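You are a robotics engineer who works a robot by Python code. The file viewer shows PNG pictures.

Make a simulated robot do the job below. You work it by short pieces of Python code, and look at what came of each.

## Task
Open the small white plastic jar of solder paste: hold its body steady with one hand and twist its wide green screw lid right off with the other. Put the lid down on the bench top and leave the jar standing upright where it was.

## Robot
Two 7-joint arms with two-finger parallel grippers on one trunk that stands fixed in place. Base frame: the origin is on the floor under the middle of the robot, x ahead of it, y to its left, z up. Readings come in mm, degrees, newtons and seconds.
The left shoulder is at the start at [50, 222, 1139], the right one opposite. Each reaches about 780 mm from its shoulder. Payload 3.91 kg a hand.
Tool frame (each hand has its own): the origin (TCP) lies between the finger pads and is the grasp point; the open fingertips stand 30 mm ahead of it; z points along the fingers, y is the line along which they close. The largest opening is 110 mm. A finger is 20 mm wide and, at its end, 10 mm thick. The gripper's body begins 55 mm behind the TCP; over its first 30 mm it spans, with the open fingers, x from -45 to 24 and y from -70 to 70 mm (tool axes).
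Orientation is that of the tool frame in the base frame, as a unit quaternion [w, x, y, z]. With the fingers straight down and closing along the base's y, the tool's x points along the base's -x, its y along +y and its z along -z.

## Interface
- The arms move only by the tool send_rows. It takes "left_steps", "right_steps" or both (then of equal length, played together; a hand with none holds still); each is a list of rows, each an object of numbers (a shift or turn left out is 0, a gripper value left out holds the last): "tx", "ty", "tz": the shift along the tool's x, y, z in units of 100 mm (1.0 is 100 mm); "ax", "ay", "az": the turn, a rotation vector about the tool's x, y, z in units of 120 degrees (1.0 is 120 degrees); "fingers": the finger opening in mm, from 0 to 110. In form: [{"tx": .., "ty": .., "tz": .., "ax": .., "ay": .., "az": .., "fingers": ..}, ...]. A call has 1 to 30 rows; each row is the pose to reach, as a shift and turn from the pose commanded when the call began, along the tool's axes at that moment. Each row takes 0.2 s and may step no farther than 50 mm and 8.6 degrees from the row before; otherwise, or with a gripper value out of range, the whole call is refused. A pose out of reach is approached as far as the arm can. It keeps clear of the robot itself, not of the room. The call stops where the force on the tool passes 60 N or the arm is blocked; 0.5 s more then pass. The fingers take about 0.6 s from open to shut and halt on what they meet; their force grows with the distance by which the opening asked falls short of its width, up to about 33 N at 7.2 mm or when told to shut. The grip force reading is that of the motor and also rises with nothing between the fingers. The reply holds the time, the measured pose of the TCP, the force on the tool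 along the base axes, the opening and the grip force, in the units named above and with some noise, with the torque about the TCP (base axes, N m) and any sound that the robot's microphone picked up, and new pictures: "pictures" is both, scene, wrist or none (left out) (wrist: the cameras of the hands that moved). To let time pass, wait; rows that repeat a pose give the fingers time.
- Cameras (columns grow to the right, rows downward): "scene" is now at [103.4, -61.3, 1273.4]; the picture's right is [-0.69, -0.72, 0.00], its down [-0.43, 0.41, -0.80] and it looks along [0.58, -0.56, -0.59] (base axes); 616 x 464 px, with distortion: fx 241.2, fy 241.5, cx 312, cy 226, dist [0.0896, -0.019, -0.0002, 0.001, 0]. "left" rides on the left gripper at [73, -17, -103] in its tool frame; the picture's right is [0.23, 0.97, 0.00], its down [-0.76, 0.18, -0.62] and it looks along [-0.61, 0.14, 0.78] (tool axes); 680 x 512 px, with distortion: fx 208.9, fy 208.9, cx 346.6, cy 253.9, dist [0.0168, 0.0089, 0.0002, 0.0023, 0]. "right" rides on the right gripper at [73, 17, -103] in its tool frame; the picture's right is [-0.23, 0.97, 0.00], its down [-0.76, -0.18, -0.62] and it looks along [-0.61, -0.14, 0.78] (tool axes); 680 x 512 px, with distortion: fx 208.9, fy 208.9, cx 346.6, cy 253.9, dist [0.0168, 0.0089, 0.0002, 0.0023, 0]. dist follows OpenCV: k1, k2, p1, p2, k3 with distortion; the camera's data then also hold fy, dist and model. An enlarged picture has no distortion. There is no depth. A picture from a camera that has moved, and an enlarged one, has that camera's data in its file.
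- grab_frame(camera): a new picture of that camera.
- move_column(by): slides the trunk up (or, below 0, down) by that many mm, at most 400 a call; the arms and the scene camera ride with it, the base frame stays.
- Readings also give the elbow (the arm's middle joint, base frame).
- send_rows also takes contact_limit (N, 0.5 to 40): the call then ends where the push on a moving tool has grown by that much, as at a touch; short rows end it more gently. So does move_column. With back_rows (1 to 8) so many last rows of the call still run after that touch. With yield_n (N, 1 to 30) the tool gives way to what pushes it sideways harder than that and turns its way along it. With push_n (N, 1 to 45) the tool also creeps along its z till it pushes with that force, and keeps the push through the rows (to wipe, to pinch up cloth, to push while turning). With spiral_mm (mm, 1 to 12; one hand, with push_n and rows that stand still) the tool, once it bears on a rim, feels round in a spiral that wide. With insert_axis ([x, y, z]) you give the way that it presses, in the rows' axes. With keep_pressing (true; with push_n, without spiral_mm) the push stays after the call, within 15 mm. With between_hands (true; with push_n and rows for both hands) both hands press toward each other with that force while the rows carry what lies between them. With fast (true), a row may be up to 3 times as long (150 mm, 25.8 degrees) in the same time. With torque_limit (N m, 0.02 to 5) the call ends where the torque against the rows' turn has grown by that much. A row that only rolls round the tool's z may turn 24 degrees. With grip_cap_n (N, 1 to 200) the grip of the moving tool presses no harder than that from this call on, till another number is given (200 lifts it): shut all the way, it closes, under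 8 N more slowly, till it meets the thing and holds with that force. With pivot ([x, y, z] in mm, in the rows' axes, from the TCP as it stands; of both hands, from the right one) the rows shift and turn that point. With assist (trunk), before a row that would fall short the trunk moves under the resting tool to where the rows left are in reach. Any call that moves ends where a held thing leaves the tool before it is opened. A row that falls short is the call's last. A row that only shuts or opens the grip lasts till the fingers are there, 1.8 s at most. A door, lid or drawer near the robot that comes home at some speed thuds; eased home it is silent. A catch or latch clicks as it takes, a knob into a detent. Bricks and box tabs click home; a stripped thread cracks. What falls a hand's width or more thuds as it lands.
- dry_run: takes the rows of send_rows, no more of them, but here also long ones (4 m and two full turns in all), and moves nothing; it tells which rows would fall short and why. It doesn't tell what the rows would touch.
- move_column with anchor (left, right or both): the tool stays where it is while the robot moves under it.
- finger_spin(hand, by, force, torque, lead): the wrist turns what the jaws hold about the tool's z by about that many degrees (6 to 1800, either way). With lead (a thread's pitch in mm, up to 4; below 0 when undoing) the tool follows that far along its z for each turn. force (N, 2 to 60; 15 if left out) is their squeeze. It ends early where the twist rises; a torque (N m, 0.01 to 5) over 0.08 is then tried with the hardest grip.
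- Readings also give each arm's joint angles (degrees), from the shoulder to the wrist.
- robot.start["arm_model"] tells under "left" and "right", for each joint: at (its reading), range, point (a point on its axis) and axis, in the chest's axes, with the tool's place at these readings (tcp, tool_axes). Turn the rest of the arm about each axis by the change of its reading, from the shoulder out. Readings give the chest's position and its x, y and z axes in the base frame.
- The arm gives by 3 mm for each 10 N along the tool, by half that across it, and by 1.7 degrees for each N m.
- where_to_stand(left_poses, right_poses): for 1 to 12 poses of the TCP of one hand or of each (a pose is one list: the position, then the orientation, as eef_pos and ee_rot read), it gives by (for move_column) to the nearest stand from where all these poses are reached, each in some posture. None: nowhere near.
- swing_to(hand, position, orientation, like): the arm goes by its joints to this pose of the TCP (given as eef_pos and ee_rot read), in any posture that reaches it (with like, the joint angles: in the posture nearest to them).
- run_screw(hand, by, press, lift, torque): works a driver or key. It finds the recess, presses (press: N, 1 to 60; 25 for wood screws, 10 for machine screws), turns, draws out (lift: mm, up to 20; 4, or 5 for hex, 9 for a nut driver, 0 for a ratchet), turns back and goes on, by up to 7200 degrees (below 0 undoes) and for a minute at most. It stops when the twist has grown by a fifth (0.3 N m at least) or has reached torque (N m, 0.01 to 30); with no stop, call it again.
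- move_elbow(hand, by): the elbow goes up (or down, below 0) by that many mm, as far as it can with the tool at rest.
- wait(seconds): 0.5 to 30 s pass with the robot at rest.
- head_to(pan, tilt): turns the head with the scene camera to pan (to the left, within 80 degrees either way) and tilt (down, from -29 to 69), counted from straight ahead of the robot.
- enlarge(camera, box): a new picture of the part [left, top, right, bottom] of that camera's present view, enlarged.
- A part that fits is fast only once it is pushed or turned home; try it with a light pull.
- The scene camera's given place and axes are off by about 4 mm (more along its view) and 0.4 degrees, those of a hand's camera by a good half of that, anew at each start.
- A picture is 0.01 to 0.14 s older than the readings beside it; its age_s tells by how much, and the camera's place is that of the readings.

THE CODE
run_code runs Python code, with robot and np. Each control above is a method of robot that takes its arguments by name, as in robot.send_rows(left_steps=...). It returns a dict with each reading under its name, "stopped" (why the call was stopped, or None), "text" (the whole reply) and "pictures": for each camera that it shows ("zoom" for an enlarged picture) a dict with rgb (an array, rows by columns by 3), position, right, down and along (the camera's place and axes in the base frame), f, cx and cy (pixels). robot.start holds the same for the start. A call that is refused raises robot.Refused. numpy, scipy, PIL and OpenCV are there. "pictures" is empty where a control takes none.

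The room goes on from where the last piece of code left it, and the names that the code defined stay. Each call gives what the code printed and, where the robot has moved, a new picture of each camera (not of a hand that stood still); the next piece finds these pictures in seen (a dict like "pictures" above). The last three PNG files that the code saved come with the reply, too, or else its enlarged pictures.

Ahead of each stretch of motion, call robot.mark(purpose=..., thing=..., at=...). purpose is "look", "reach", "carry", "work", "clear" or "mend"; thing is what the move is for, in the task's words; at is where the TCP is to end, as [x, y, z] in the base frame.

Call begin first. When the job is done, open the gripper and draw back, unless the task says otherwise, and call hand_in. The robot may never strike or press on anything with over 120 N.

Request:
begin()

```text
The code runs in /workdir/runs/start0.
time_s: 0.0
left_eef_pos: [342.1, -1.6, 1109.9]
left_ee_rot: [-0.001, 0.0, 1.0, 0.0]
left_wrist_force: [0.0, -0.4, 0.0]
left_moment: [0.01, -0.01, 0.0]
left_finger_gap: 110.0
left_grasp_force: 0.0
left_joint angles: [104.4, 13.9, -74.4, 101.7, -71.8, 105.2, -87.8]
left_elbow: [331.6, 277.0, 1217.4]
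right_eef_pos: [353.7, -384.5, 1125.5]
right_ee_rot: [0.0, 0.0, 1.0, 0.0]
right_wrist_force: [0.7, 0.0, 0.6]
right_moment: [0.02, 0.02, -0.01]
right_finger_gap: 110.0
right_grasp_force: 0.0
right_joint angles: [-5.1, 119.4, 18.6, 105.4, -58.4, 93.2, -157.5]
right_elbow: [81.0, -478.7, 1288.5]
trunk travel left (down, up): [-381.0, 102.0]
chest position: [-1.5, -0.0, 1138.4]
chest axes: [[1.0, 0.0, 0.0], [0.0, 1.0, 0.0], [0.0, 0.0, 1.0]]
head pan, tilt: [-44.0, 36.4]
at 0 s; pictures: scene, right, left
```

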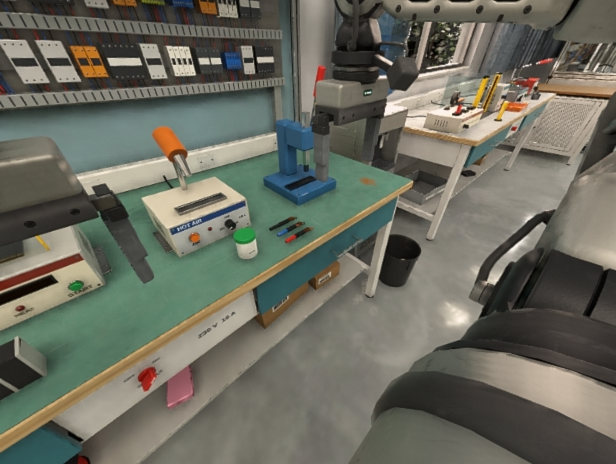

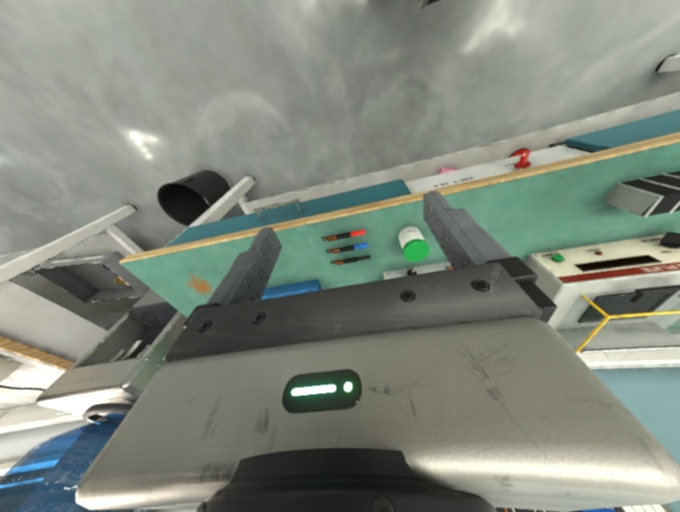

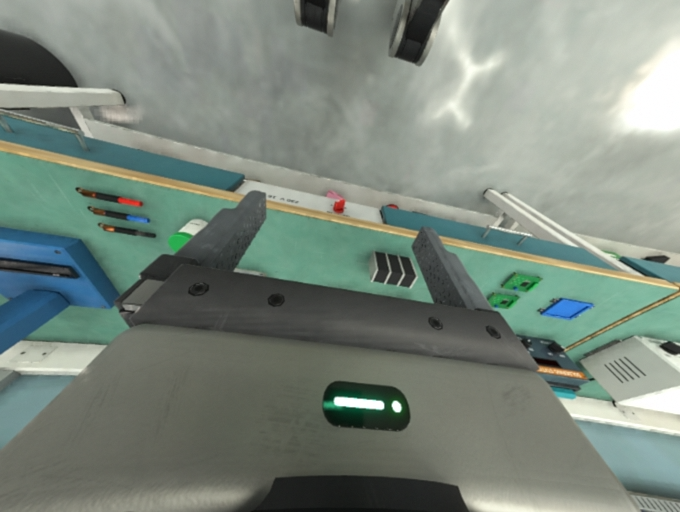

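```python
import json
s=robot.start
print(s.keys())
for k,v in s['pictures'].items():
    print(k,{a:(b if a!='rgb' else b.shape) for a,b in v.items()})
print(json.dumps(s['arm_model'],default=str))
z1=robot.enlarge(camera='scene',box=[205,205,290,270])
z2=robot.enlarge(camera='right',box=[370,210,460,280])
z3=robot.enlarge(camera='left',box=[145,200,235,270])
for z in (z1,z2,z3):
    print(z['text']); print({a:(b if a!='rgb' else b.shape) for a,b in z['pictures']['zoom'].items()})
```

```text
dict_keys(['stopped', 'text', 'time_s', 'left_eef_pos', 'left_ee_rot', 'left_wrist_force', 'left_moment', 'left_finger_gap', 'left_grasp_force', 'left_joint angles', 'left_elbow', 'right_eef_pos', 'right_ee_rot', 'right_wrist_force', 'right_moment', 'right_finger_gap', 'right_grasp_force', 'right_joint angles', 'right_elbow', 'trunk travel left (down, up)', 'chest position', 'chest axes', 'head pan, tilt', 'pictures', 'arm_model'])
scene {'position': array([ 103.4,  -61.3, 1273.4]), 'right': array([-0.6949, -0.7192,  0.    ]), 'down': array([-0.4268,  0.4124, -0.8048]), 'along': array([ 0.5788, -0.5592, -0.5935]), 'f': 241.2, 'cx': 312.0, 'cy': 226.0, 'fy': 241.5, 'dist': array([ 0.0896, -0.019 , -0.0002,  0.001 ,  0.    ]), 'model': 'radial', 'age_s': 0.046, 'rgb': (464, 616, 3)}
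right {'position': array([ 281.8, -367.8, 1228.3]), 'right': array([2.268e-01, 9.739e-01, 1.000e-04]), 'down': array([ 0.7612, -0.1773,  0.6238]), 'along': array([ 0.6076, -0.1414, -0.7816]), 'f': 208.9, 'cx': 346.6, 'cy': 253.9, 'fy': 208.9, 'dist': array([0.0168, 0.0089, 0.0002, 0.0023, 0.    ]), 'model': 'radial', 'age_s': 0.023, 'rgb': (512, 680, 3)}
left {'position': array([ 269.2,  -19. , 1211. ]), 'right': array([-2.282e-01,  9.736e-01,  6.000e-04]), 'down': array([0.7608, 0.1779, 0.6241]), 'along': array([ 0.6075,  0.143 , -0.7814]), 'f': 208.9, 'cx': 346.6, 'cy': 253.9, 'fy': 208.9, 'dist': array([0.0168, 0.0089, 0.0002, 0.0023, 0.    ]), 'model': 'radial', 'age_s': 0.032, 'rgb': (512, 680, 3)}
{"left": {"at": [104.44, 13.9, -74.4, 101.68, -71.8, 105.22, -87.82], "range": [[-66.0, 170.0], [-23.0, 147.0], [-147.0, 147.0], [2.0, 144.0], [-164.0, 164.0], [-115.0, 115.0], [-172.0, 172.0]], "point": [[50.0, 157.8, 0.0], [50.0, 222.2, 0.0], [133.9, 243.7, 21.6], [332.9, 275.1, 78.4], [348.6, 187.1, 108.6], [341.4, -1.7, 160.0], [341.4, -1.7, 105.0]], "axis": [[0.0, -1.0, 0.0], [-0.2493, 0.0, 0.9684], [-0.94, -0.2403, -0.242], [0.3027, -0.261, -0.9166], [0.0365, 0.9642, -0.2625], [0.9993, -0.0378, 0.0], [0.0, 0.0, 1.0]], "slides": [false, false, false, false, false, false, false], "tcp": [341.4, -1.7, -30.0], "tool_axes": [[-1.0, -0.0002, 0.0], [-0.0002, 1.0, 0.0], [0.0, 0.0, -1.0]]}, "right": {"at": [-5.09, 119.39, 18.6, 105.36, -58.45, 93.22, -157.53], "range": [[-66.0, 170.0], [-23.0, 147.0], [-147.0, 147.0], [2.0, 144.0], [-164.0, 164.0], [-115.0, 115.0], [-172.0, 172.0]], "point": [[50.0, -157.8, 0.0], [50.0, -222.2, 0.0], [53.9, -300.0, 43.6], [82.3, -478.4, 149.3], [173.3, -459.2, 165.0], [354.0, -384.4, 176.0], [354.0, -384.4, 121.0]], "axis": [[0.0, -1.0, 0.0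], [-0.9961, 0.0, 0.0887], [0.0435, -0.8713, 0.4888], [-0.2445, 0.4651, 0.8508], [0.9226, 0.3817, 0.0564], [-0.3823, 0.924, 0.0001], [0.0001, 0.0001, -1.0]], "slides": [false, false, false, false, false, false, false], "tcp": [354.0, -384.4, -14.0], "tool_axes": [[-1.0, -0.0002, -0.0001], [-0.0002, 1.0, 0.0001], [0.0001, 0.0001, -1.0]]}}
7.13 times; it has an f, cx and cy of its own
{'position': array([ 103.4,  -61.3, 1273.4]), 'right': array([-0.6949, -0.7192,  0.    ]), 'down': array([-0.4268,  0.4124, -0.8048]), 'along': array([ 0.5788, -0.5592, -0.5935]), 'f': 1719.7, 'cx': 761.6, 'cy': 149.5, 'age_s': 0.046, 'rgb': (462, 616, 3)}
7.35 times; it has an f, cx and cy of its own
{'position': array([ 281.8, -367.8, 1228.3]), 'right': array([2.268e-01, 9.739e-01, 1.000e-04]), 'down': array([ 0.7612, -0.1773,  0.6238]), 'along': array([ 0.6076, -0.1414, -0.7816]), 'f': 1534.9, 'cx': -158.4, 'cy': 321.8, 'age_s': 0.023, 'rgb': (513, 680, 3)}
7.36 times; it has an f, cx and cy of its own
{'position': array([ 269.2,  -19. , 1211. ]), 'right': array([-2.282e-01,  9.736e-01,  6.000e-04]), 'down': array([0.7608, 0.1779, 0.6241]), 'along': array([ 0.6075,  0.143 , -0.7814]), 'f': 1536.6, 'cx': 1479.0, 'cy': 395.0, 'age_s': 0.032, 'rgb': (513, 680, 3)}
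at 0 s; pictures: 002_zoom.png, 003_zoom.png, 004_zoom.png
```

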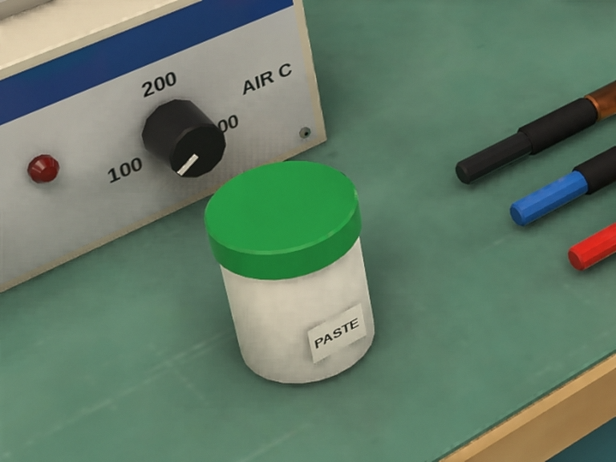

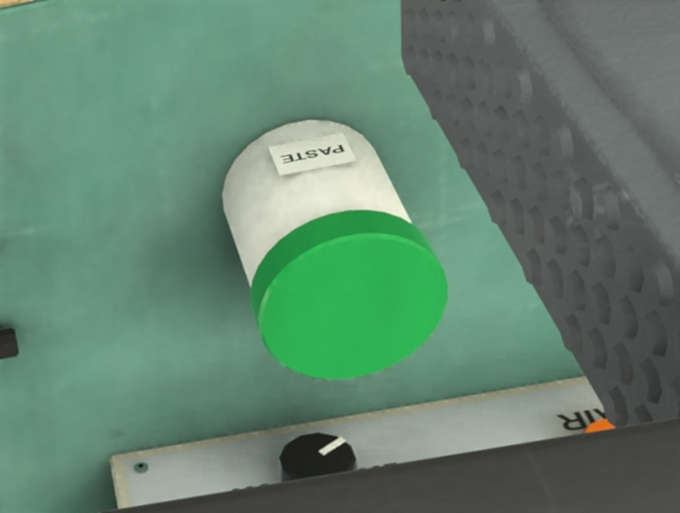

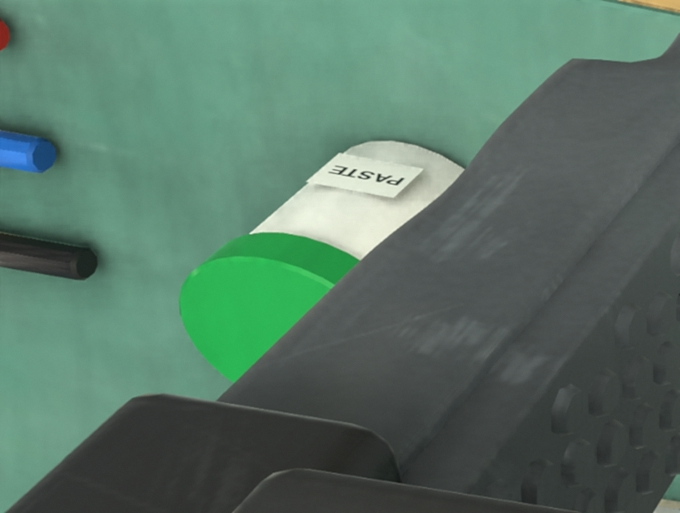

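```python
import cv2
from scipy.spatial.transform import Rotation as Rot
from scipy.optimize import least_squares
from PIL import Image
Z=[z['pictures']['zoom'] for z in (z1,z2,z3)]
def ray(c,u,v):
    if 'dist' in c:
        K=np.array([[c['f'],0,c['cx']],[0,c.get('fy',c['f']),c['cy']],[0,0,1]])
        x,y=cv2.undistortPoints(np.array([[[u,v]]],float),K,np.array(c['dist']))[0,0]
    else:
        x=(u-c['cx'])/c['f'];y=(v-c['cy'])/c['f']
    d=x*c['right']+y*c['down']+c['along']
    return c['position'],d/np.linalg.norm(d)
def proj(c,P):
    P=np.atleast_2d(P)-c['position']
    q=np.stack([P@c['right'],P@c['down'],P@c['along']],1)
    if 'dist' in c:
        K=np.array([[c['f'],0,c['cx']],[0,c.get('fy',c['f']),c['cy']],[0,0,1]])
        return cv2.projectPoints(q,np.zeros(3),np.zeros(3),K,np.array(c['dist']))[0][:,0]
    return np.stack([q[:,0]/q[:,2]*c['f']+c['cx'],q[:,1]/q[:,2]*c['f']+c['cy']],1)
def tri(obs):
    A=np.zeros((3,3));b=np.zeros(3);R=[]
    for c,u,v in obs:
        o,d=ray(c,u,v);M=np.eye(3)-np.outer(d,d);A+=M;b+=M@o;R.append((o,M))
    P=np.linalg.solve(A,b)
    return P.round(1),[round(float(np.linalg.norm(M@(P-o))),1) for o,M in R]
def onz(c,u,v,z):
    o,d=ray(c,u,v);return (o+d*(z-o[2])/d[2]).round(1)
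print('lid top',tri([(Z[0],282,207),(Z[1],353,306)]))
print('label centre',tri([(Z[0],337,333),(Z[1],312,154),(Z[2],366,175)]))
print('blk end',tri([(Z[0],463,173),(Z[2],88,263)]))
print('blue end',tri([(Z[0],518,215),(Z[2],46,156)]))
print('screw',tri([(Z[0],306,133),(Z[1],141,467)]))
print('knob mark',tri([(Z[0],187,164),(Z[1],333,446)]))
print('corner',tri([(Z[0],327,142),(Z[1],111,456)]))
```

```text
lid top (array([ 588.8, -283.5,  873.5]), [2.3, 2.3])
label centre (array([ 566.6, -283.1,  823. ]), [3.0, 1.4, 2.1])
blk end (array([ 638.4, -391.1,  803.2]), [3.5, 3.5])
blue end (array([ 599. , -391.6,  801.9]), [3.1, 3.1])
screw (array([ 693.2, -349.2,  820.4]), [2.1, 2.1])
knob mark (array([ 672.6, -285.2,  846.9]), [2.8, 2.8])
corner (array([ 695.2, -359.2,  809.7]), [1.7, 1.7])
at 0 s; pictures: none, as the robot has not moved
```

```python
def circ(x,y,z,r,n=90):
    a=np.linspace(0,2*np.pi,n,endpoint=False)
    return np.stack([x+r*np.cos(a),y+r*np.sin(a),np.full(n,z)],1)
def green(c):
    h=cv2.cvtColor(np.ascontiguousarray(c['rgb']),cv2.COLOR_RGB2HSV)
    m=((h[...,0]>55)&(h[...,0]<80)&(h[...,1]>150)&(h[...,2]>50)).astype(np.uint8)
    m=cv2.morphologyEx(m,cv2.MORPH_CLOSE,np.ones((5,5),np.uint8))
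    cs,_=cv2.findContours(m,cv2.RETR_EXTERNAL,cv2.CHAIN_APPROX_NONE)
    return max(cs,key=cv2.contourArea)[:,0].astype(float)
def hd(c,P,pts):
    h=cv2.convexHull(proj(c,P).astype(np.float32))
    return np.array([cv2.pointPolygonTest(h,(float(u),float(v)),True) for u,v in pts])
G=[green(c)[::5] for c in Z]
G[2]=np.array([p for p in G[2] if (p[0]-235)+(p[1]-384)*(125/123)<-8])
Bd=[np.array([[222,275],[232,312],[240,348],[250,369],[272,381],[300,383],[330,376],[358,359],[373,337],[372,310],[365,270]],float),
    np.array([[247,275],[234,238],[223,205],[227,175],[245,150],[275,129],[310,120],[345,126],[370,146],[390,180],[406,212]],float),
    np.array([[260,224],[290,197],[352,148],[380,141],[415,145],[445,156]],float)]
def res(p,use=(0,1,2)):
    x,y,zt,hl,rl,zb,rb=p[:7]
    out=[]
    for i in use:
        off=p[7+2*i:9+2*i]
        out.append(hd(Z[i],np.vstack([circ(x,y,zt,rl),circ(x,y,zt-hl,rl)]),G[i]+off)*0.5)
        out.append(hd(Z[i],np.vstack([circ(x,y,zt-hl,rb),circ(x,y,zb,rb)]),Bd[i]+off))
    out.append(p[7:]/np.array([15,15,8,8,8,8]))
    return np.concatenate(out)
r=least_squares(res,[589,-283,873,15,28,800,26]+[0.1]*6,diff_step=None,x_scale=1,jac='3-point',method='trf') if False else None
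def fit(f,p0,h=0.05):
    def jac(p):
        return np.stack([(f(p+h*e)-f(p-h*e))/(2*h) for e in np.eye(len(p))],1)
    return least_squares(f,np.array(p0,float),jac=jac)
r=fit(res,[589,-283,873,15,28,800,26]+[0]*6)
print(r.x.round(1),np.sqrt(np.mean(r.fun**2)))
print(np.sqrt(np.diag(np.linalg.inv(r.jac.T@r.jac))).round(1))
z4=robot.enlarge(camera='scene',box=[100,110,360,330])
z5=robot.enlarge(camera='scene',box=[0,200,260,420])
```

```text
[ 594.9 -284.1  861.7   12.4   27.5  794.1   26.1    3.7   21.9   -7.2
   -4.7    8.3   -7. ] 0.4833594327486732
[1.9 1.1 1.8 0.2 0.2 2.1 0.1 3.1 3.3 4.5 4.5 4.9 4.9]
at 0 s; pictures: 005_zoom.png, 006_zoom.png
```

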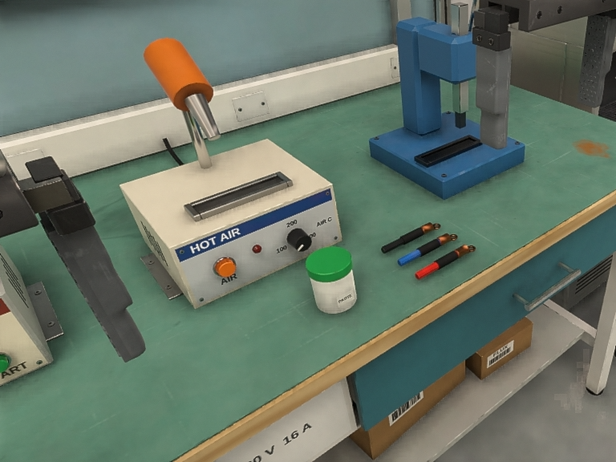

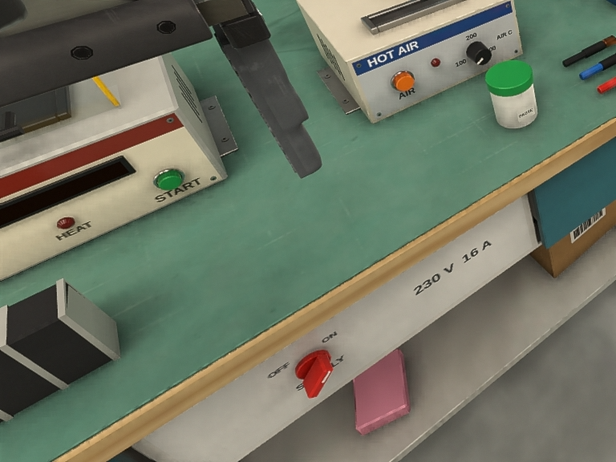

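```python
A=z4['pictures']['zoom'];B=z5['pictures']['zoom']
zb=797
for n,c,u,v in [('edge1',A,195,461),('edge2',A,610,195),('edge3',B,55,457),('hot FL',A,195,308),('hot FR',A,342,240),('oven FR',B,228,177),('oven F',B,0,279),('box',B,120,358),('red pen',A,418,276),('red pen2',A,472,248),('blk',A,384,249),('press',A,446,198),('press',A,523,163)]:
    print(n,onz(c,u,v,zb))
P=s['pictures']
for n,c,u,v in [('edgeL',P['left'],300,208),('edgeL',P['left'],100,167),('edgeR',P['right'],380,203),('edgeR',P['right'],560,165),('box',P['left'],372,254),('box',P['left'],412,258)]:
    print(n,onz(c,u,v,zb))
print('orange handle', ray(A,165,50), ray(A,213,135))
print('hot top FL',[onz(A,176,250,z) for z in (870,880,890,900)])
print('post',[onz(A,206,165,z) for z in (880,890)])
```

```text
edge1 [498.  -60.8 797. ]
edge2 [ 502.4 -784.5  797. ]
edge3 [517.6 164.8 797. ]
hot FL [ 719.7 -144.3  797. ]
hot FR [ 716.1 -368.3  797. ]
oven FR [744.   10.7 797. ]
oven F [748.3 197.8 797. ]
box [574.4 122.2 797. ]
red pen [ 565.6 -398.5  797. ]
red pen2 [ 559.9 -500.   797. ]
blk [ 651.4 -401.6  797. ]
press [ 697.  -568.5  797. ]
press [ 690.2 -764.3  797. ]
edgeL [490.6 -70.1 797. ]
edgeL [ 494.8 -435.5  797. ]
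edgeR [ 493.8 -341.5  797. ]
edgeR [496.9   2.1 797. ]
box [576.7 119.5 797. ]
box [565.9 223.3 797. ]
orange handle (array([ 103.4,  -61.3, 1273.4]), array([ 0.94234352, -0.23311185, -0.24009906])) (array([ 103.4,  -61.3, 1273.4]), array([ 0.89336278, -0.24932405, -0.37381875]))
hot top FL [array([ 752.1, -155.3,  870. ]), array([ 736., -153.,  880.]), array([ 719.9, -150.6,  890. ]), array([ 703.9, -148.3,  900. ])]
post [array([ 937.9, -269.7,  880. ]), array([ 916.7, -264.5,  890. ])]
at 0 s; pictures: none, as the robot has not moved
```

```python
z6=robot.enlarge(camera='scene',box=[250,0,490,190])
C=z6['pictures']['zoom']
def Rq(q): return Rot.from_quat([q[1],q[2],q[3],q[0]]).as_matrix()
def qR(R):
    q=Rot.from_matrix(R).as_quat(); return [float(q[3]),float(q[0]),float(q[1]),float(q[2])]
def box(lo,hi):
    return np.array([[x,y,z] for x in (lo[0],hi[0]) for y in (lo[1],hi[1]) for z in (lo[2],hi[2])],float)
def drawbox(im,c,p,R,lo,hi,col):
    q=proj(c,box(lo,hi)@R.T+p)
    for i in range(8):
        for b in (1,2,4):
            if not i&b: cv2.line(im,tuple(int(v) for v in q[i].round()),tuple(int(v) for v in q[i|b].round()),col,1)
im=C['rgb'].copy()
p=np.array(s['right_eef_pos']);R=Rq(s['right_ee_rot'])
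drawbox(im,C,p,R,[-45,-70,-85],[24,70,-55],(255,0,0))
drawbox(im,C,p,R,[-10,55,-55],[10,65,30],(255,255,0))
drawbox(im,C,p,R,[-10,-65,-55],[10,-55,30],(255,255,0))
drawbox(im,C,p,R,[71,15,-105],[75,19,-101],(0,255,255))
Image.fromarray(np.hstack([C['rgb'],im])).resize((1848,int(im.shape[0]*1.5))).save('g.png')
z7=robot.enlarge(camera='scene',box=[0,120,220,290]);C2=z7['pictures']['zoom']
im=C2['rgb'].copy()
p=np.array(s['left_eef_pos']);R=Rq(s['left_ee_rot'])
drawbox(im,C2,p,R,[-45,-70,-85],[24,70,-55],(255,0,0))
drawbox(im,C2,p,R,[-10,-65,-55],[10,-55,30],(255,255,0))
Image.fromarray(np.hstack([C2['rgb'],im])).resize((1848,int(im.shape[0]*1.5))).save('g2.png')
```

```text
at 0 s; pictures: g.png, g2.png
```

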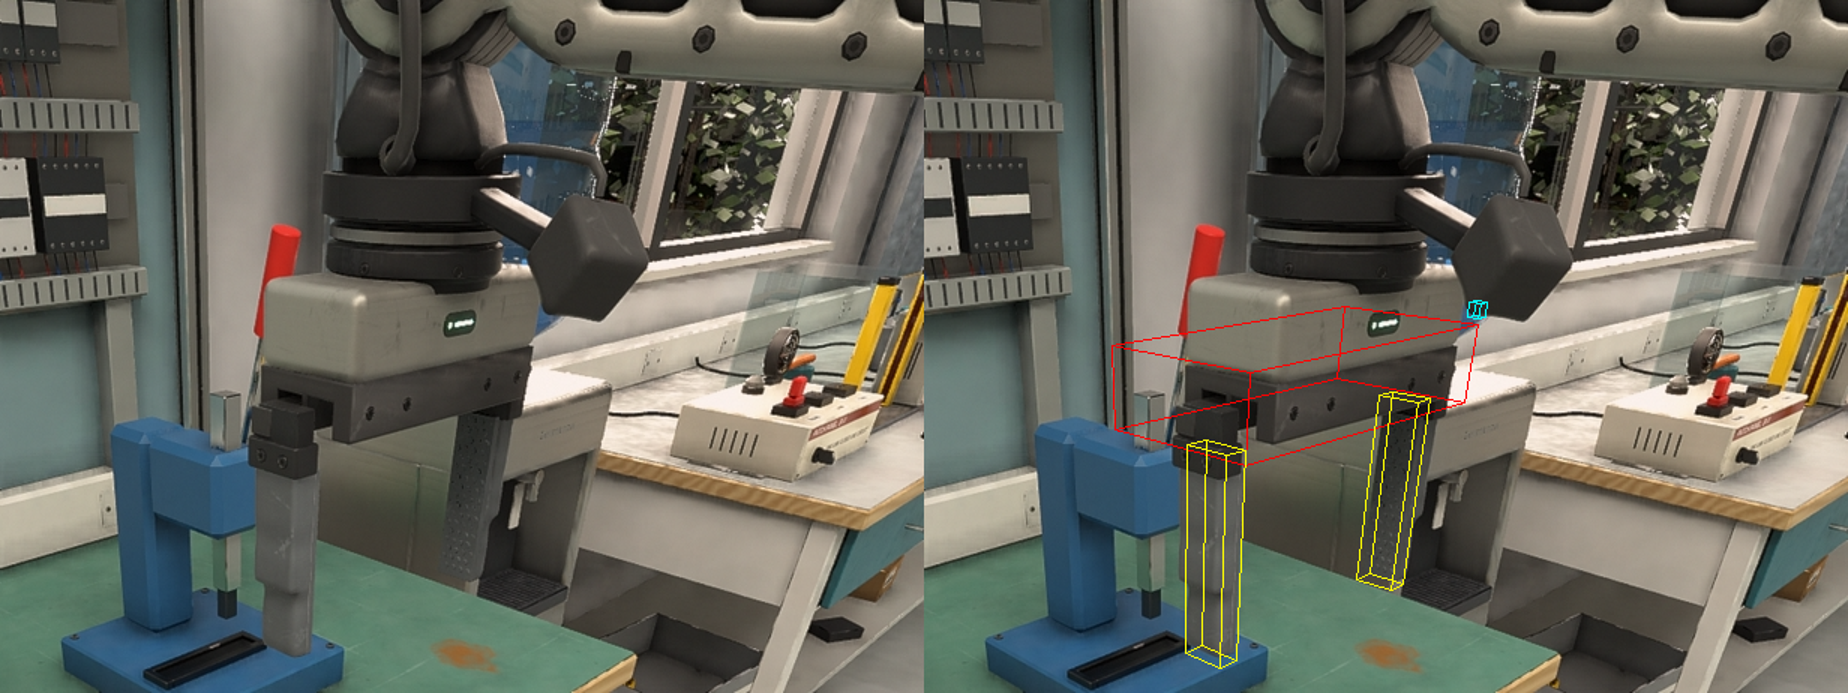

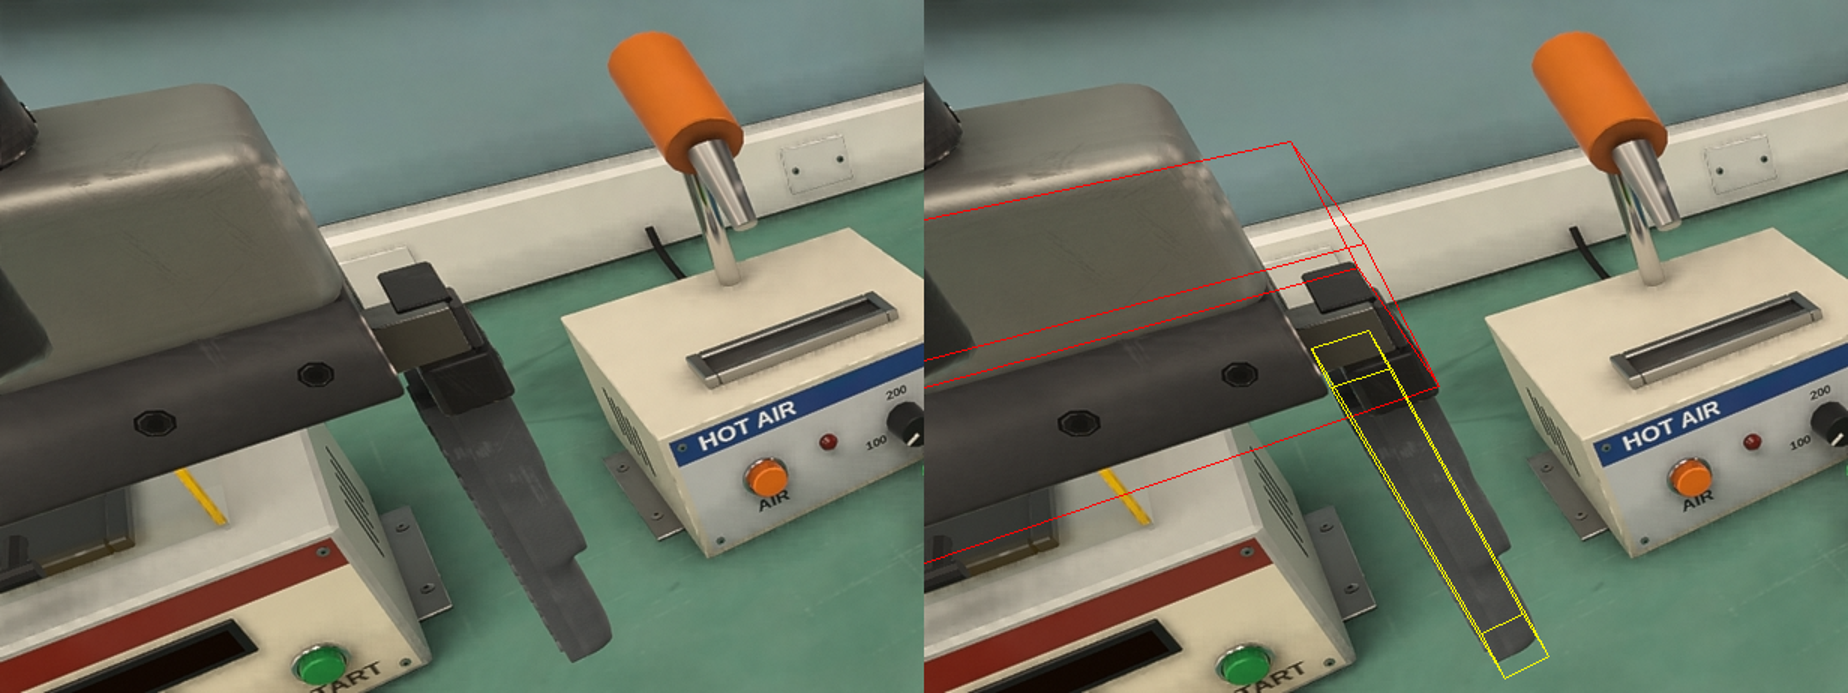

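```python
J=np.array([594.,-284.]);ZB=796.
def Rleft(az,th):
    a,t=np.radians([az,th])
    z=np.array([np.cos(t)*np.cos(a),np.cos(t)*np.sin(a),-np.sin(t)])
    x=np.array([np.sin(t)*np.cos(a),np.sin(t)*np.sin(a),np.cos(t)])
    return np.stack([x,np.cross(z,x),z],1)
def Rdown(az):
    a=np.radians(az);x=np.array([np.cos(a),np.sin(a),0]);z=np.array([0,0,-1.])
    return np.stack([x,np.cross(z,x),z],1)
AM=s['arm_model']
def fk(h,q,chest):
    m=AM[h];R=np.eye(3);t=np.zeros(3);pts=[]
    for i in range(7):
        p=np.array(m['point'][i]);a=np.array(m['axis'][i]);a=a/np.linalg.norm(a)
        pts.append(R@p+t+chest)
        Ri=Rot.from_rotvec(a*np.radians(q[i]-m['at'][i])).as_matrix()
        t=R@(p-Ri@p)+t;R=R@Ri
    return R@np.array(m['tcp'])+t+chest,R@np.array(m['tool_axes']).T,np.array(pts)
def ik(h,p,R,q0,chest,w=0.01):
    rg=np.array(AM[h]['range'])
    def f(q):
        a,b,_=fk(h,q,chest)
        return np.concatenate([a-p,200*Rot.from_matrix(b@R.T).as_rotvec(),w*(q-q0)])
    r=least_squares(f,np.clip(q0,rg[:,0]+1,rg[:,1]-1),bounds=(rg[:,0],rg[:,1]))
    return r.x,np.linalg.norm(r.fun[:6])
RL=Rleft(-43,20);pL=np.array([*J,ZB+29])-12*RL[:,2]
pR=np.array([*J,ZB+87])
print(robot.where_to_stand(left_poses=[[*map(float,pL),*qR(RL)]],right_poses=[[*map(float,pR),*qR(Rdown(a))] for a in (215,300,30,100)])['text'])
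rng=np.random.default_rng(0)
for dz in (-100,-140,-180):
    ch=np.array([-1.5,0,1138.4+dz])
    print(dz)
    for k in range(4):
        q0=np.array(s['left_joint angles'])+(rng.normal(size=7)*50 if k else 0)
        q,e=ik('left',pL,RL,q0,ch);print(' L',q.round(),round(e,1),fk('left',q,ch)[2][3].round())
    for a,q7 in ((215,160),(360,0),(100,-90)):
        q0=np.array(s['right_joint angles']);q0[6]=q7
        q,e=ik('right',pR,Rdown(a),q0,ch);print(' R',a,q.round(),round(e,1),fk('right',q,ch)[2][3].round())
```

```text
by: None
-100
 L [  71.  -23.  -90.   36. -164.   20.   62.] 4.4 [300.  88. 950.]
 L [  71.  -23.  -90.   36. -164.   20.   62.] 4.4 [300.  88. 950.]
 L [  70.  -23.  -90.   36.   15.  -20. -118.] 4.3 [299.  88. 949.]
 L [ 120.  -23. -146.   75. -164.   17. -172.] 186.5 [ 291.   96. 1158.]
 R 215 [-66. 147.  49.  63. -60.  72. 165.] 24.7 [ 289. -372. 1131.]
 R 360 [-66. 147.  49.  63. -60.  72.  20.] 24.7 [ 289. -372. 1131.]
 R 100 [-66. 147.  49.  63. -60.  72. -80.] 24.7 [ 289. -372. 1131.]
-140
 L [  69.  -23.  -76.   40. -160.   26.   45.] 0.0 [299.  88. 909.]
 L [ 125.  -23. -145.   76. -164.   16. -172.] 175.0 [ 279.   95. 1139.]
 L [  69.  -23.  -76.   40. -160.   26.   45.] 0.0 [299.  88. 909.]
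 L [  73.  -22.  -84.   40. -158.   24.   53.] 0.0 [305.  90. 922.]
 R 215 [-66. 147.  57.  60. -63.  80. 164.] 20.8 [ 289. -370. 1094.]
 R 360 [-66. 147.  57.  60. -63.  80.  19.] 20.8 [ 289. -370. 1094.]
 R 100 [-66. 147.  57.  60. -63.  80. -81.] 20.8 [ 289. -370. 1094.]
-180
 L [  70.  -23.  -67.   44. -159.   32.   36.] 0.0 [302.  89. 874.]
 L [  78.  -21.  -85.   44. -151.   28.   51.] 0.0 [314.  97. 906.]
 L [  92.  -23. -113.   44.   37.  -21. -101.] 0.0 [315.  89. 961.]
 L [  92.  -23. -113.   44.   37.  -21. -101.] 0.0 [315.  89. 961.]
 R 215 [-66. 147.  64.  56. -67.  87. 164.] 20.6 [ 289. -369. 1056.]
 R 360 [-66. 147.  64.  56. -67.  87.  19.] 20.6 [ 289. -369. 1056.]
 R 100 [-66. 147.  64.  56. -67.  87. -81.] 20.6 [ 289. -369. 1056.]
at 0 s; pictures: scene
```

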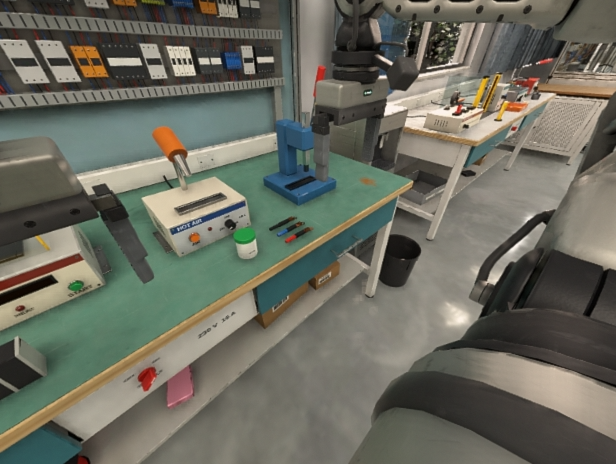

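```python
def pose(p,R): return [*map(float,p),*qR(R)]
for az in (-30,-43,-55,-70):
    for th in (20,30):
        R_=Rleft(az,th);p_=np.array([*J,ZB+29])-12*R_[:,2]
        print(az,th,robot.where_to_stand(left_poses=[pose(p_,R_)])['text'])
for a in (180,215,300,30,100):
    print(a,robot.where_to_stand(right_poses=[pose(pR,Rdown(a))])['text'])
for dz in (-100,-160,-220):
    ch=np.array([-1.5,0,1138.4+dz])
    print(dz)
    for k in range(8):
        q0=np.array([90,20,70,50,0,60,0])+rng.normal(size=7)*50
        q,e=ik('right',pR,Rdown(180),q0,ch)
        if e<1: print(' R',q.round(),round(e,1),fk('right',q,ch)[2][3].round())
```

```text
-30 20 by: None
-30 30 by: None
-43 20 by: -200.0
-43 30 by: None
-55 20 by: None
-55 30 by: None
-70 20 by: None
-70 30 by: None
180 by: 0.0
215 by: 0.0
300 by: 0.0
30 by: 0.0
100 by: 0.0
-100
 R [ 90. -17.  82.  49.  95.  96. 149.] 0.0 [ 339. -153. 1042.]
 R [103. -16. 113.  49.  68.  84. 151.] 0.0 [ 335. -159. 1095.]
 R [ 108.  -12.  129.   49. -127.  -78.  -26.] 0.0 [ 331. -173. 1119.]
 R [  75.   22.  -37.   49. -135.  112. -169.] 0.0 [ 324. -321.  979.]
 R [ 95. -17.  94.  49.  84.  91. 149.] 0.0 [ 337. -152. 1064.]
 R [  81.  -14.   57.   49.  -62. -106.  -28.] 0.0 [ 339. -167. 1003.]
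 R [ 98. -17. 100.  49.  79.  89. 149.] 0.0 [ 337. -153. 1074.]
-160
 R [ 113.  -12.  126.   45. -127.  -86.  -25.] 0.0 [ 325. -179. 1081.]
 R [116.  -9. 136.  45.  43.  83. 158.] 0.0 [ 322. -189. 1093.]
 R [  97.  -15.   82.   45.  -87. -102.  -29.] 0.0 [ 338. -163. 1016.]
 R [  95.  -15.   78.   45.  -84. -103.  -29.] 0.0 [ 339. -164. 1009.]
 R [105. -15. 103.  45.  74.  94. 151.] 0.0 [ 333. -164. 1048.]
 R [114. -10. 130.  45.  48.  85. 157.] 0.0 [ 324. -183. 1086.]
-220
 R [111. -10. 109.  35.  66.  99. 157.] 0.0 [ 327. -188. 1021.]
 R [106. -11.  89.  35.  84. 105. 155.] 0.0 [ 333. -185.  998.]
 R [  96.   -8.   54.   35.  -62. -115.  -23.] 0.0 [ 343. -197.  960.]
 R [120.  -4. 143.  35.  33.  91. 163.] 0.0 [ 315. -213. 1052.]
 R [ 101.   23.  -74.   35. -101.  110. -168.] 0.0 [ 324. -320.  978.]
 R [ 120.   -3.  147.   35. -150.  -90.  -16.] 0.0 [ 314. -216. 1054.]
 R [ 103.  -11.   80.   35.  -87. -108.  -25.] 0.0 [ 336. -186.  987.]
at 0 s; pictures: scene
```

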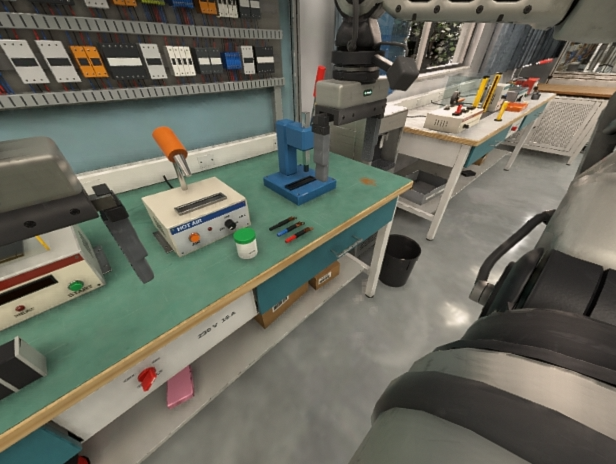

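```python
for az in (-36,-40,-44,-48):
    for th in (16,20):
      for d in (12,18):
        R_=Rleft(az,th);p_=np.array([*J,ZB+29])-d*R_[:,2]
        print(az,th,d,robot.where_to_stand(left_poses=[pose(p_,R_)])['text'],robot.where_to_stand(left_poses=[pose(p_,R_)],right_poses=[pose(pR,Rdown(300))])['text'])
def ikm(h,p,R,q0,chest):
    rg=np.array(AM[h]['range'])
    def f(q):
        a,b,_=fk(h,q,chest)
        m=np.minimum(q-rg[:,0],rg[:,1]-q)
        return np.concatenate([a-p,200*Rot.from_matrix(b@R.T).as_rotvec(),np.exp(-m/10)])
    r=least_squares(f,np.clip(q0,rg[:,0]+1,rg[:,1]-1),bounds=(rg[:,0],rg[:,1]),max_nfev=80)
    q=r.x
    return q,np.linalg.norm(r.fun[:6]),np.minimum(q-rg[:,0],rg[:,1]-q).min()
RL=Rleft(-43,20);pL=np.array([*J,ZB+29])-16*RL[:,2]
for dz in (-120,-160,-200):
    ch=np.array([-1.5,0,1138.4+dz]);print(dz)
    for h,p_,R_,q0 in (('left',pL,RL,[75,-20,-85,45,-150,25,50]),('left',pL,RL,[75,-20,-85,45,30,-25,-130]),('right',pR+[0,0,15],Rdown(0),[110,20,-110,45,-60,90,0]),('right',pR+[0,0,15],Rdown(0),[110,-10,120,45,60,90,0])):
        q,e,m=ikm(h,p_,R_,np.array(q0,float),ch);print(h,q.round(),round(e,1),round(m,1),fk(h,q,ch)[2][3].round())
```

```text
-36 16 12 by: -200.0 by: None
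-36 16 18 by: -200.0 by: None
-36 20 12 by: -200.0 by: None
-36 20 18 by: -200.0 by: None
-40 16 12 by: -200.0 by: None
-40 16 18 by: -200.0 by: None
-40 20 12 by: -200.0 by: None
-40 20 18 by: -200.0 by: None
-44 16 12 by: -200.0 by: None
-44 16 18 by: -200.0 by: None
-44 20 12 by: -200.0 by: None
-44 20 18 by: -200.0 by: None
-48 16 12 by: -200.0 by: None
-48 16 18 by: -200.0 by: None
-48 20 12 by: -200.0 by: None
-48 20 18 by: -200.0 by: None
-120
left [  77.  -22.  -99.   40. -159.   21.   70.] 0.0 0.8 [309.  91. 955.]
left [  73.  -22.  -90.   40.   19.  -23. -119.] 0.0 1.1 [305.  93. 940.]
right [ 107.   28. -115.   47.  -68.   88.   16.] 0.0 26.7 [ 312. -344. 1089.]
right [112. -12. 129.  47.  51.  82. -25.] 0.0 11.3 [ 327. -177. 1115.]
-160
left [  81.  -20.  -95.   45. -152.   25.   63.] 0.0 2.6 [317. 100. 934.]
left [  78.  -20.  -90.   45.   26.  -27. -122.] 0.0 2.8 [315. 101. 924.]
right [ 111.   25. -118.   43.  -64.   92.   13.] 0.0 23.1 [ 310. -333. 1069.]
right [114. -11. 127.  43.  51.  88. -23.] 0.0 12.5 [ 323. -183. 1088.]
-200
left [  85.  -19.  -92.   47. -146.   29.   58.] 0.0 3.6 [322. 105. 915.]
left [  84.  -19.  -90.   47.   33.  -29. -124.] 0.0 3.7 [321. 105. 909.]
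right [ 115.   22. -121.   36.  -59.   96.   10.] 0.0 18.8 [ 310. -316. 1047.]
right [116.  -8. 125.  36.  51.  94. -21.] 0.0 14.6 [ 321. -195. 1056.]
at 0 s; pictures: scene
```

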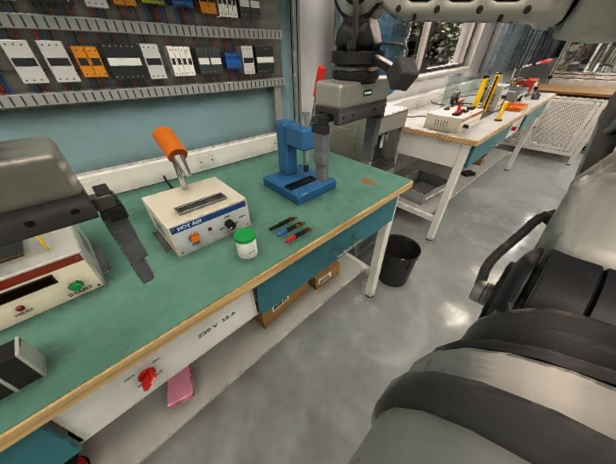

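```python
ch=np.array([-1.5,0,1138.4-160])
RL=Rleft(-43,20);pL=np.array([*J,ZB+29])-16*RL[:,2]
preL=pL-75*RL[:,2]+[0,0,10]
preR=np.array([555,-320,955.]);RR=Rdown(215)
sol={}
for n,h,p_,R_,q0 in (('La','left',preL,RL,[75,-20,-85,45,-150,25,50]),('Lb','left',preL,RL,[75,-20,-85,45,30,-25,-130]),('R','right',preR,RR,[110,20,-110,45,-60,90,160])):
    q,e=ik(h,p_,R_,np.array(q0,float),ch);sol[n]=q;print(n,q.round(),round(e,1))
    qa=np.array(s[h+'_joint angles'])
    for t in np.linspace(0,1,9):
        a,b,pts=fk(h,qa+(q-qa)*t,ch);print('  ',a.round(),b[:,2].round(2),'cam',(a+b@[90,0,-120]).round(),'el',pts[3].round())
```

```text
La [  75.   -5.  -81.   77. -160.   45.   59.] 0.0
   [340.  -2. 948.] [-0. -0. -1.] cam [ 250.   -2. 1068.] el [ 331.  275. 1057.]
   [376. -38. 929.] [ 0.11 -0.12 -0.99] cam [ 280.  -56. 1042.] el [ 338.  263. 1039.]
   [413. -71. 913.] [ 0.22 -0.23 -0.95] cam [ 319. -104. 1025.] el [ 343.  250. 1020.]
   [ 447. -101.  900.] [ 0.34 -0.32 -0.88] cam [ 361. -140. 1016.] el [ 346.  238. 1001.]
   [ 478. -128.  890.] [ 0.46 -0.39 -0.8 ] cam [ 400. -164. 1013.] el [347. 226. 982.]
   [ 502. -154.  883.] [ 0.55 -0.46 -0.69] cam [ 431. -175. 1013.] el [346. 213. 962.]
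   [ 520. -178.  877.] [ 0.63 -0.52 -0.58] cam [ 453. -178. 1011.] el [344. 201. 943.]
   [ 530. -202.  872.] [ 0.67 -0.58 -0.46] cam [ 466. -175. 1004.] el [340. 188. 925.]
   [ 531. -226.  866.] [ 0.69 -0.64 -0.34] cam [ 472. -170.  992.] el [334. 176. 906.]
Lb [  75.   -5.  -81.   77.   20.  -45. -121.] 0.0
   [340.  -2. 948.] [-0. -0. -1.] cam [ 250.   -2. 1068.] el [ 331.  275. 1057.]
   [303. -72. 943.] [-0.28 -0.3  -0.91] cam [ 250.  -26. 1076.] el [ 338.  263. 1039.]
   [ 279. -136.  967.] [-0.48 -0.57 -0.66] cam [ 259.  -50. 1088.] el [ 343.  250. 1020.]
   [ 283. -190. 1004.] [-0.52 -0.79 -0.34] cam [ 277.  -74. 1099.] el [ 346.  238. 1001.]
   [ 320. -230. 1036.] [-0.37 -0.93 -0.03] cam [ 307.  -98. 1105.] el [347. 226. 982.]
   [ 382. -253. 1043.] [-0.08 -0.99  0.15] cam [ 347. -120. 1102.] el [346. 213. 962.]
   [ 451. -260. 1015.] [ 0.26 -0.95  0.15] cam [ 392. -140. 1083.] el [344. 201. 943.]
   [ 506. -250.  952.] [ 0.55 -0.84 -0.04] cam [ 436. -157. 1046.] el [340. 188. 925.]
   [ 531. -226.  866.] [ 0.69 -0.64 -0.34] cam [ 472. -170.  992.] el [334. 176. 906.]
R [ 119.   34. -116.   53.  -66.   98.  160.] 0.0
   [ 352. -384.  964.] [-0.  0. -1.] cam [ 262. -384. 1084.] el [  81. -478. 1128.]
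   [ 345. -442.  943.] [ 0.06  0.19 -0.98] cam [ 282. -395. 1071.] el [  51. -504. 1077.]
   [ 351. -466.  902.] [ 0.1   0.37 -0.92] cam [ 351. -428. 1047.] el [  50. -518. 1020.]
   [ 375. -456.  857.] [ 0.08  0.51 -0.85] cam [ 433. -470.  995.] el [  77. -519.  972.]
   [ 414. -420.  827.] [ 0.02  0.59 -0.81] cam [ 502. -489.  928.] el [ 125. -509.  945.]
   [ 456. -374.  819.] [-0.07  0.58 -0.81] cam [ 539. -482.  884.] el [ 181. -487.  946.]
   [ 496. -335.  836.] [-0.12  0.47 -0.87] cam [ 543. -464.  897.] el [ 233. -457.  976.]
   [ 530. -316.  879.] [-0.11  0.27 -0.96] cam [ 519. -433.  972.] el [ 267. -418. 1029.]
   [ 555. -320.  955.] [-0.  0. -1.] cam [ 481. -372. 1075.] el [ 276. -375. 1097.]
at 0 s; pictures: none, as the robot has not moved
```

```python
up=np.array([0,0,160.])
robot.mark(purpose='reach',thing='green screw lid',at=[*map(float,preR+up)])
try:
    r=robot.swing_to(hand='right',position=[*map(float,preR+up)],orientation=qR(RR),like=[*map(float,sol['R'])])
    print(r['text'])
except robot.Refused as e: print('refused',e)
```

```text
time_s: 6.7
left_eef_pos: [342.1, -1.7, 1110.1]
left_ee_rot: [-0.001, 0.0, 1.0, 0.0]
left_wrist_force: [0.4, -0.3, 0.7]
left_moment: [0.0, 0.02, 0.02]
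left_finger_gap: 110.0
left_grasp_force: 0.0
left_joint angles: [104.4, 13.9, -74.2, 101.6, -71.8, 105.4, -87.8]
left_elbow: [331.6, 277.0, 1217.4]
right_eef_pos: [555.2, -319.1, 1115.3]
right_ee_rot: [0.001, -0.3, 0.954, 0.001]
right_wrist_force: [-0.9, 0.2, 0.9]
right_moment: [0.01, 0.02, -0.01]
right_finger_gap: 110.0
right_grasp_force: 0.2
right_joint angles: [120.5, 34.3, -118.1, 53.6, -64.3, 97.2, 159.7]
right_elbow: [273.4, -374.6, 1257.9]
trunk travel left (down, up): [-381.0, 102.0]
chest position: [0.9, 0.3, 1137.1]
chest axes: [[1.0, 0.0, 0.0001], [0.0, 1.0, 0.0001], [-0.0001, -0.0001, 1.0]]
head pan, tilt: [-44.0, 36.4]
at 7 s; pictures: scene, right
```

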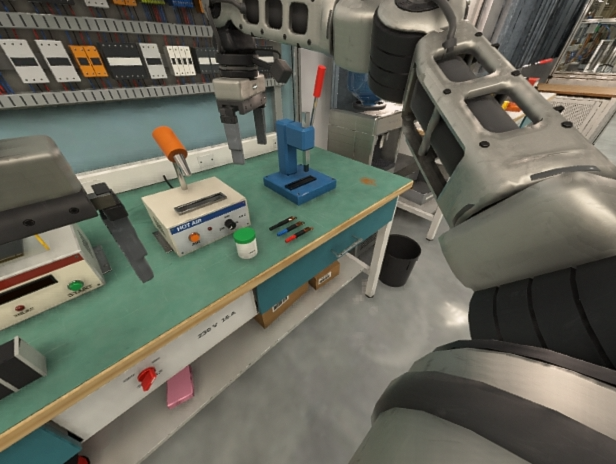

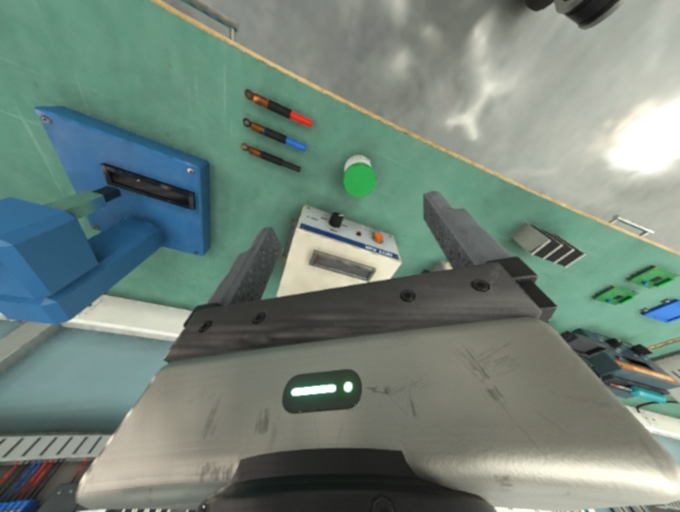

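```python
def zoomjar(cam,c,m=1.35):
    q=proj(c,np.vstack([circ(*J,ZB,28),circ(*J,ZB+68,28)]))
    cen=(q.min(0)+q.max(0))/2;hw=(q.max(0)-q.min(0))/2*m
    hh=max(hw[1],hw[0]*0.75,35);hw=hh/0.75
    H,W=c['rgb'].shape[:2]
    b=[int(max(0,cen[0]-hw)),int(max(0,cen[1]-hh)),int(min(W,cen[0]+hw)),int(min(H,cen[1]+hh))]
    return robot.enlarge(camera=cam,box=b)['pictures']['zoom']
Z.append(zoomjar('right',seen['right']))
robot.mark(purpose='reach',thing='jar body',at=[*map(float,preL+up)])
try:
    r=robot.swing_to(hand='left',position=[*map(float,preL+up)],orientation=qR(RL),like=[*map(float,sol['La'])])
    print(r['text'])
except robot.Refused as e: print('refused',e)
```

```text
time_s: 10.2
left_eef_pos: [530.9, -225.9, 1025.9]
left_ee_rot: [0.209, 0.762, -0.3, 0.534]
left_wrist_force: [1.0, 0.7, 0.0]
left_moment: [0.01, -0.04, 0.03]
left_finger_gap: 110.0
left_grasp_force: 0.1
left_joint angles: [75.5, -5.1, -82.0, 77.6, -160.6, 45.3, 59.3]
left_elbow: [337.6, 175.0, 1067.5]
right_eef_pos: [555.2, -319.0, 1115.2]
right_ee_rot: [0.0, -0.302, 0.953, 0.0]
right_wrist_force: [-0.2, 0.3, 0.0]
right_moment: [-0.02, -0.03, 0.01]
right_finger_gap: 110.0
right_grasp_force: 0.0
right_joint angles: [120.5, 34.3, -118.0, 53.6, -64.3, 97.2, 159.7]
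right_elbow: [273.4, -374.6, 1257.9]
trunk travel left (down, up): [-381.0, 102.0]
chest position: [0.9, 0.5, 1137.5]
chest axes: [[1.0, 0.0, 0.0], [0.0, 1.0, -0.0001], [0.0, 0.0001, 1.0]]
head pan, tilt: [-44.0, 36.4]
at 10 s; pictures: scene, left, 060_zoom.png
```

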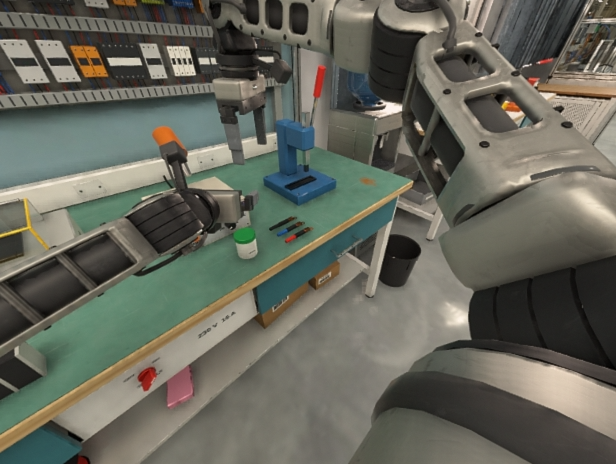

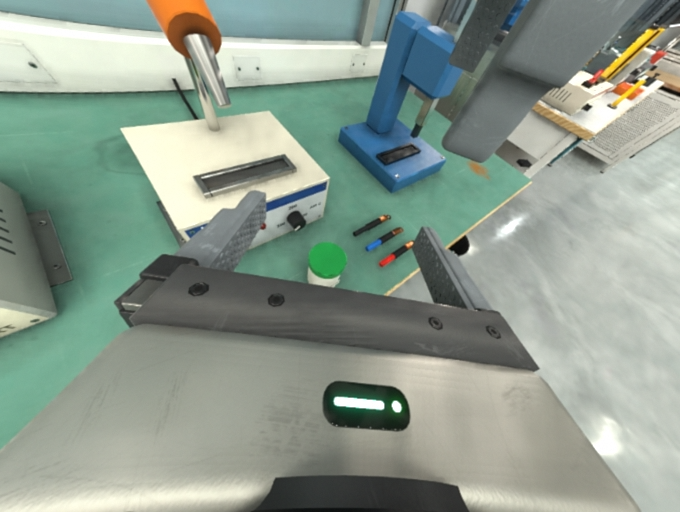

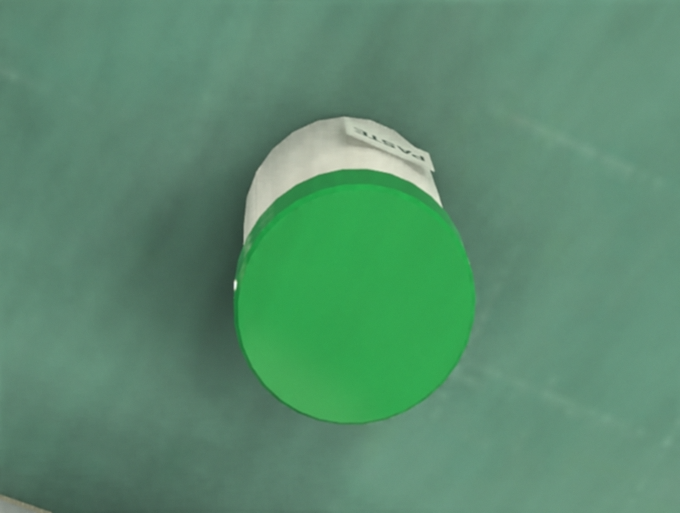

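```python
Z.append(zoomjar('left',seen['left']))
robot.mark(purpose='reach',thing='jar body',at=[*map(float,preL)])
r=robot.move_column(by=-160);print(r['text'])
fl=robot.grab_frame(camera='left')['pictures']['left'];fr=robot.grab_frame(camera='right')['pictures']['right']
Z.append(zoomjar('right',fr));Z.append(zoomjar('left',fl))
```

```text
time_s: 12.7
left_eef_pos: [530.6, -225.6, 865.9]
left_ee_rot: [0.209, 0.762, -0.301, 0.534]
left_wrist_force: [-0.1, -1.0, 0.4]
left_moment: [0.02, 0.03, 0.02]
left_finger_gap: 110.0
left_grasp_force: 0.0
left_joint angles: [75.5, -5.1, -82.0, 77.7, -160.6, 45.4, 59.2]
left_elbow: [335.1, 179.7, 908.8]
right_eef_pos: [554.5, -319.4, 955.9]
right_ee_rot: [0.0, -0.302, 0.953, 0.0]
right_wrist_force: [0.2, -0.1, 0.3]
right_moment: [-0.01, -0.01, 0.01]
right_finger_gap: 110.0
right_grasp_force: 0.1
right_joint angles: [120.4, 34.3, -118.0, 53.5, -64.3, 97.2, 159.6]
right_elbow: [274.1, -375.3, 1100.9]
trunk travel left (down, up): [-221.0, 262.0]
chest position: [0.3, 0.2, 979.9]
chest axes: [[1.0, 0.0, -0.0001], [0.0, 1.0, 0.0], [0.0001, 0.0, 1.0]]
head pan, tilt: [-44.0, 36.4]
at 13 s; pictures: scene, right, left, 063_zoom.png, 067_zoom.png, 068_zoom.png
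```

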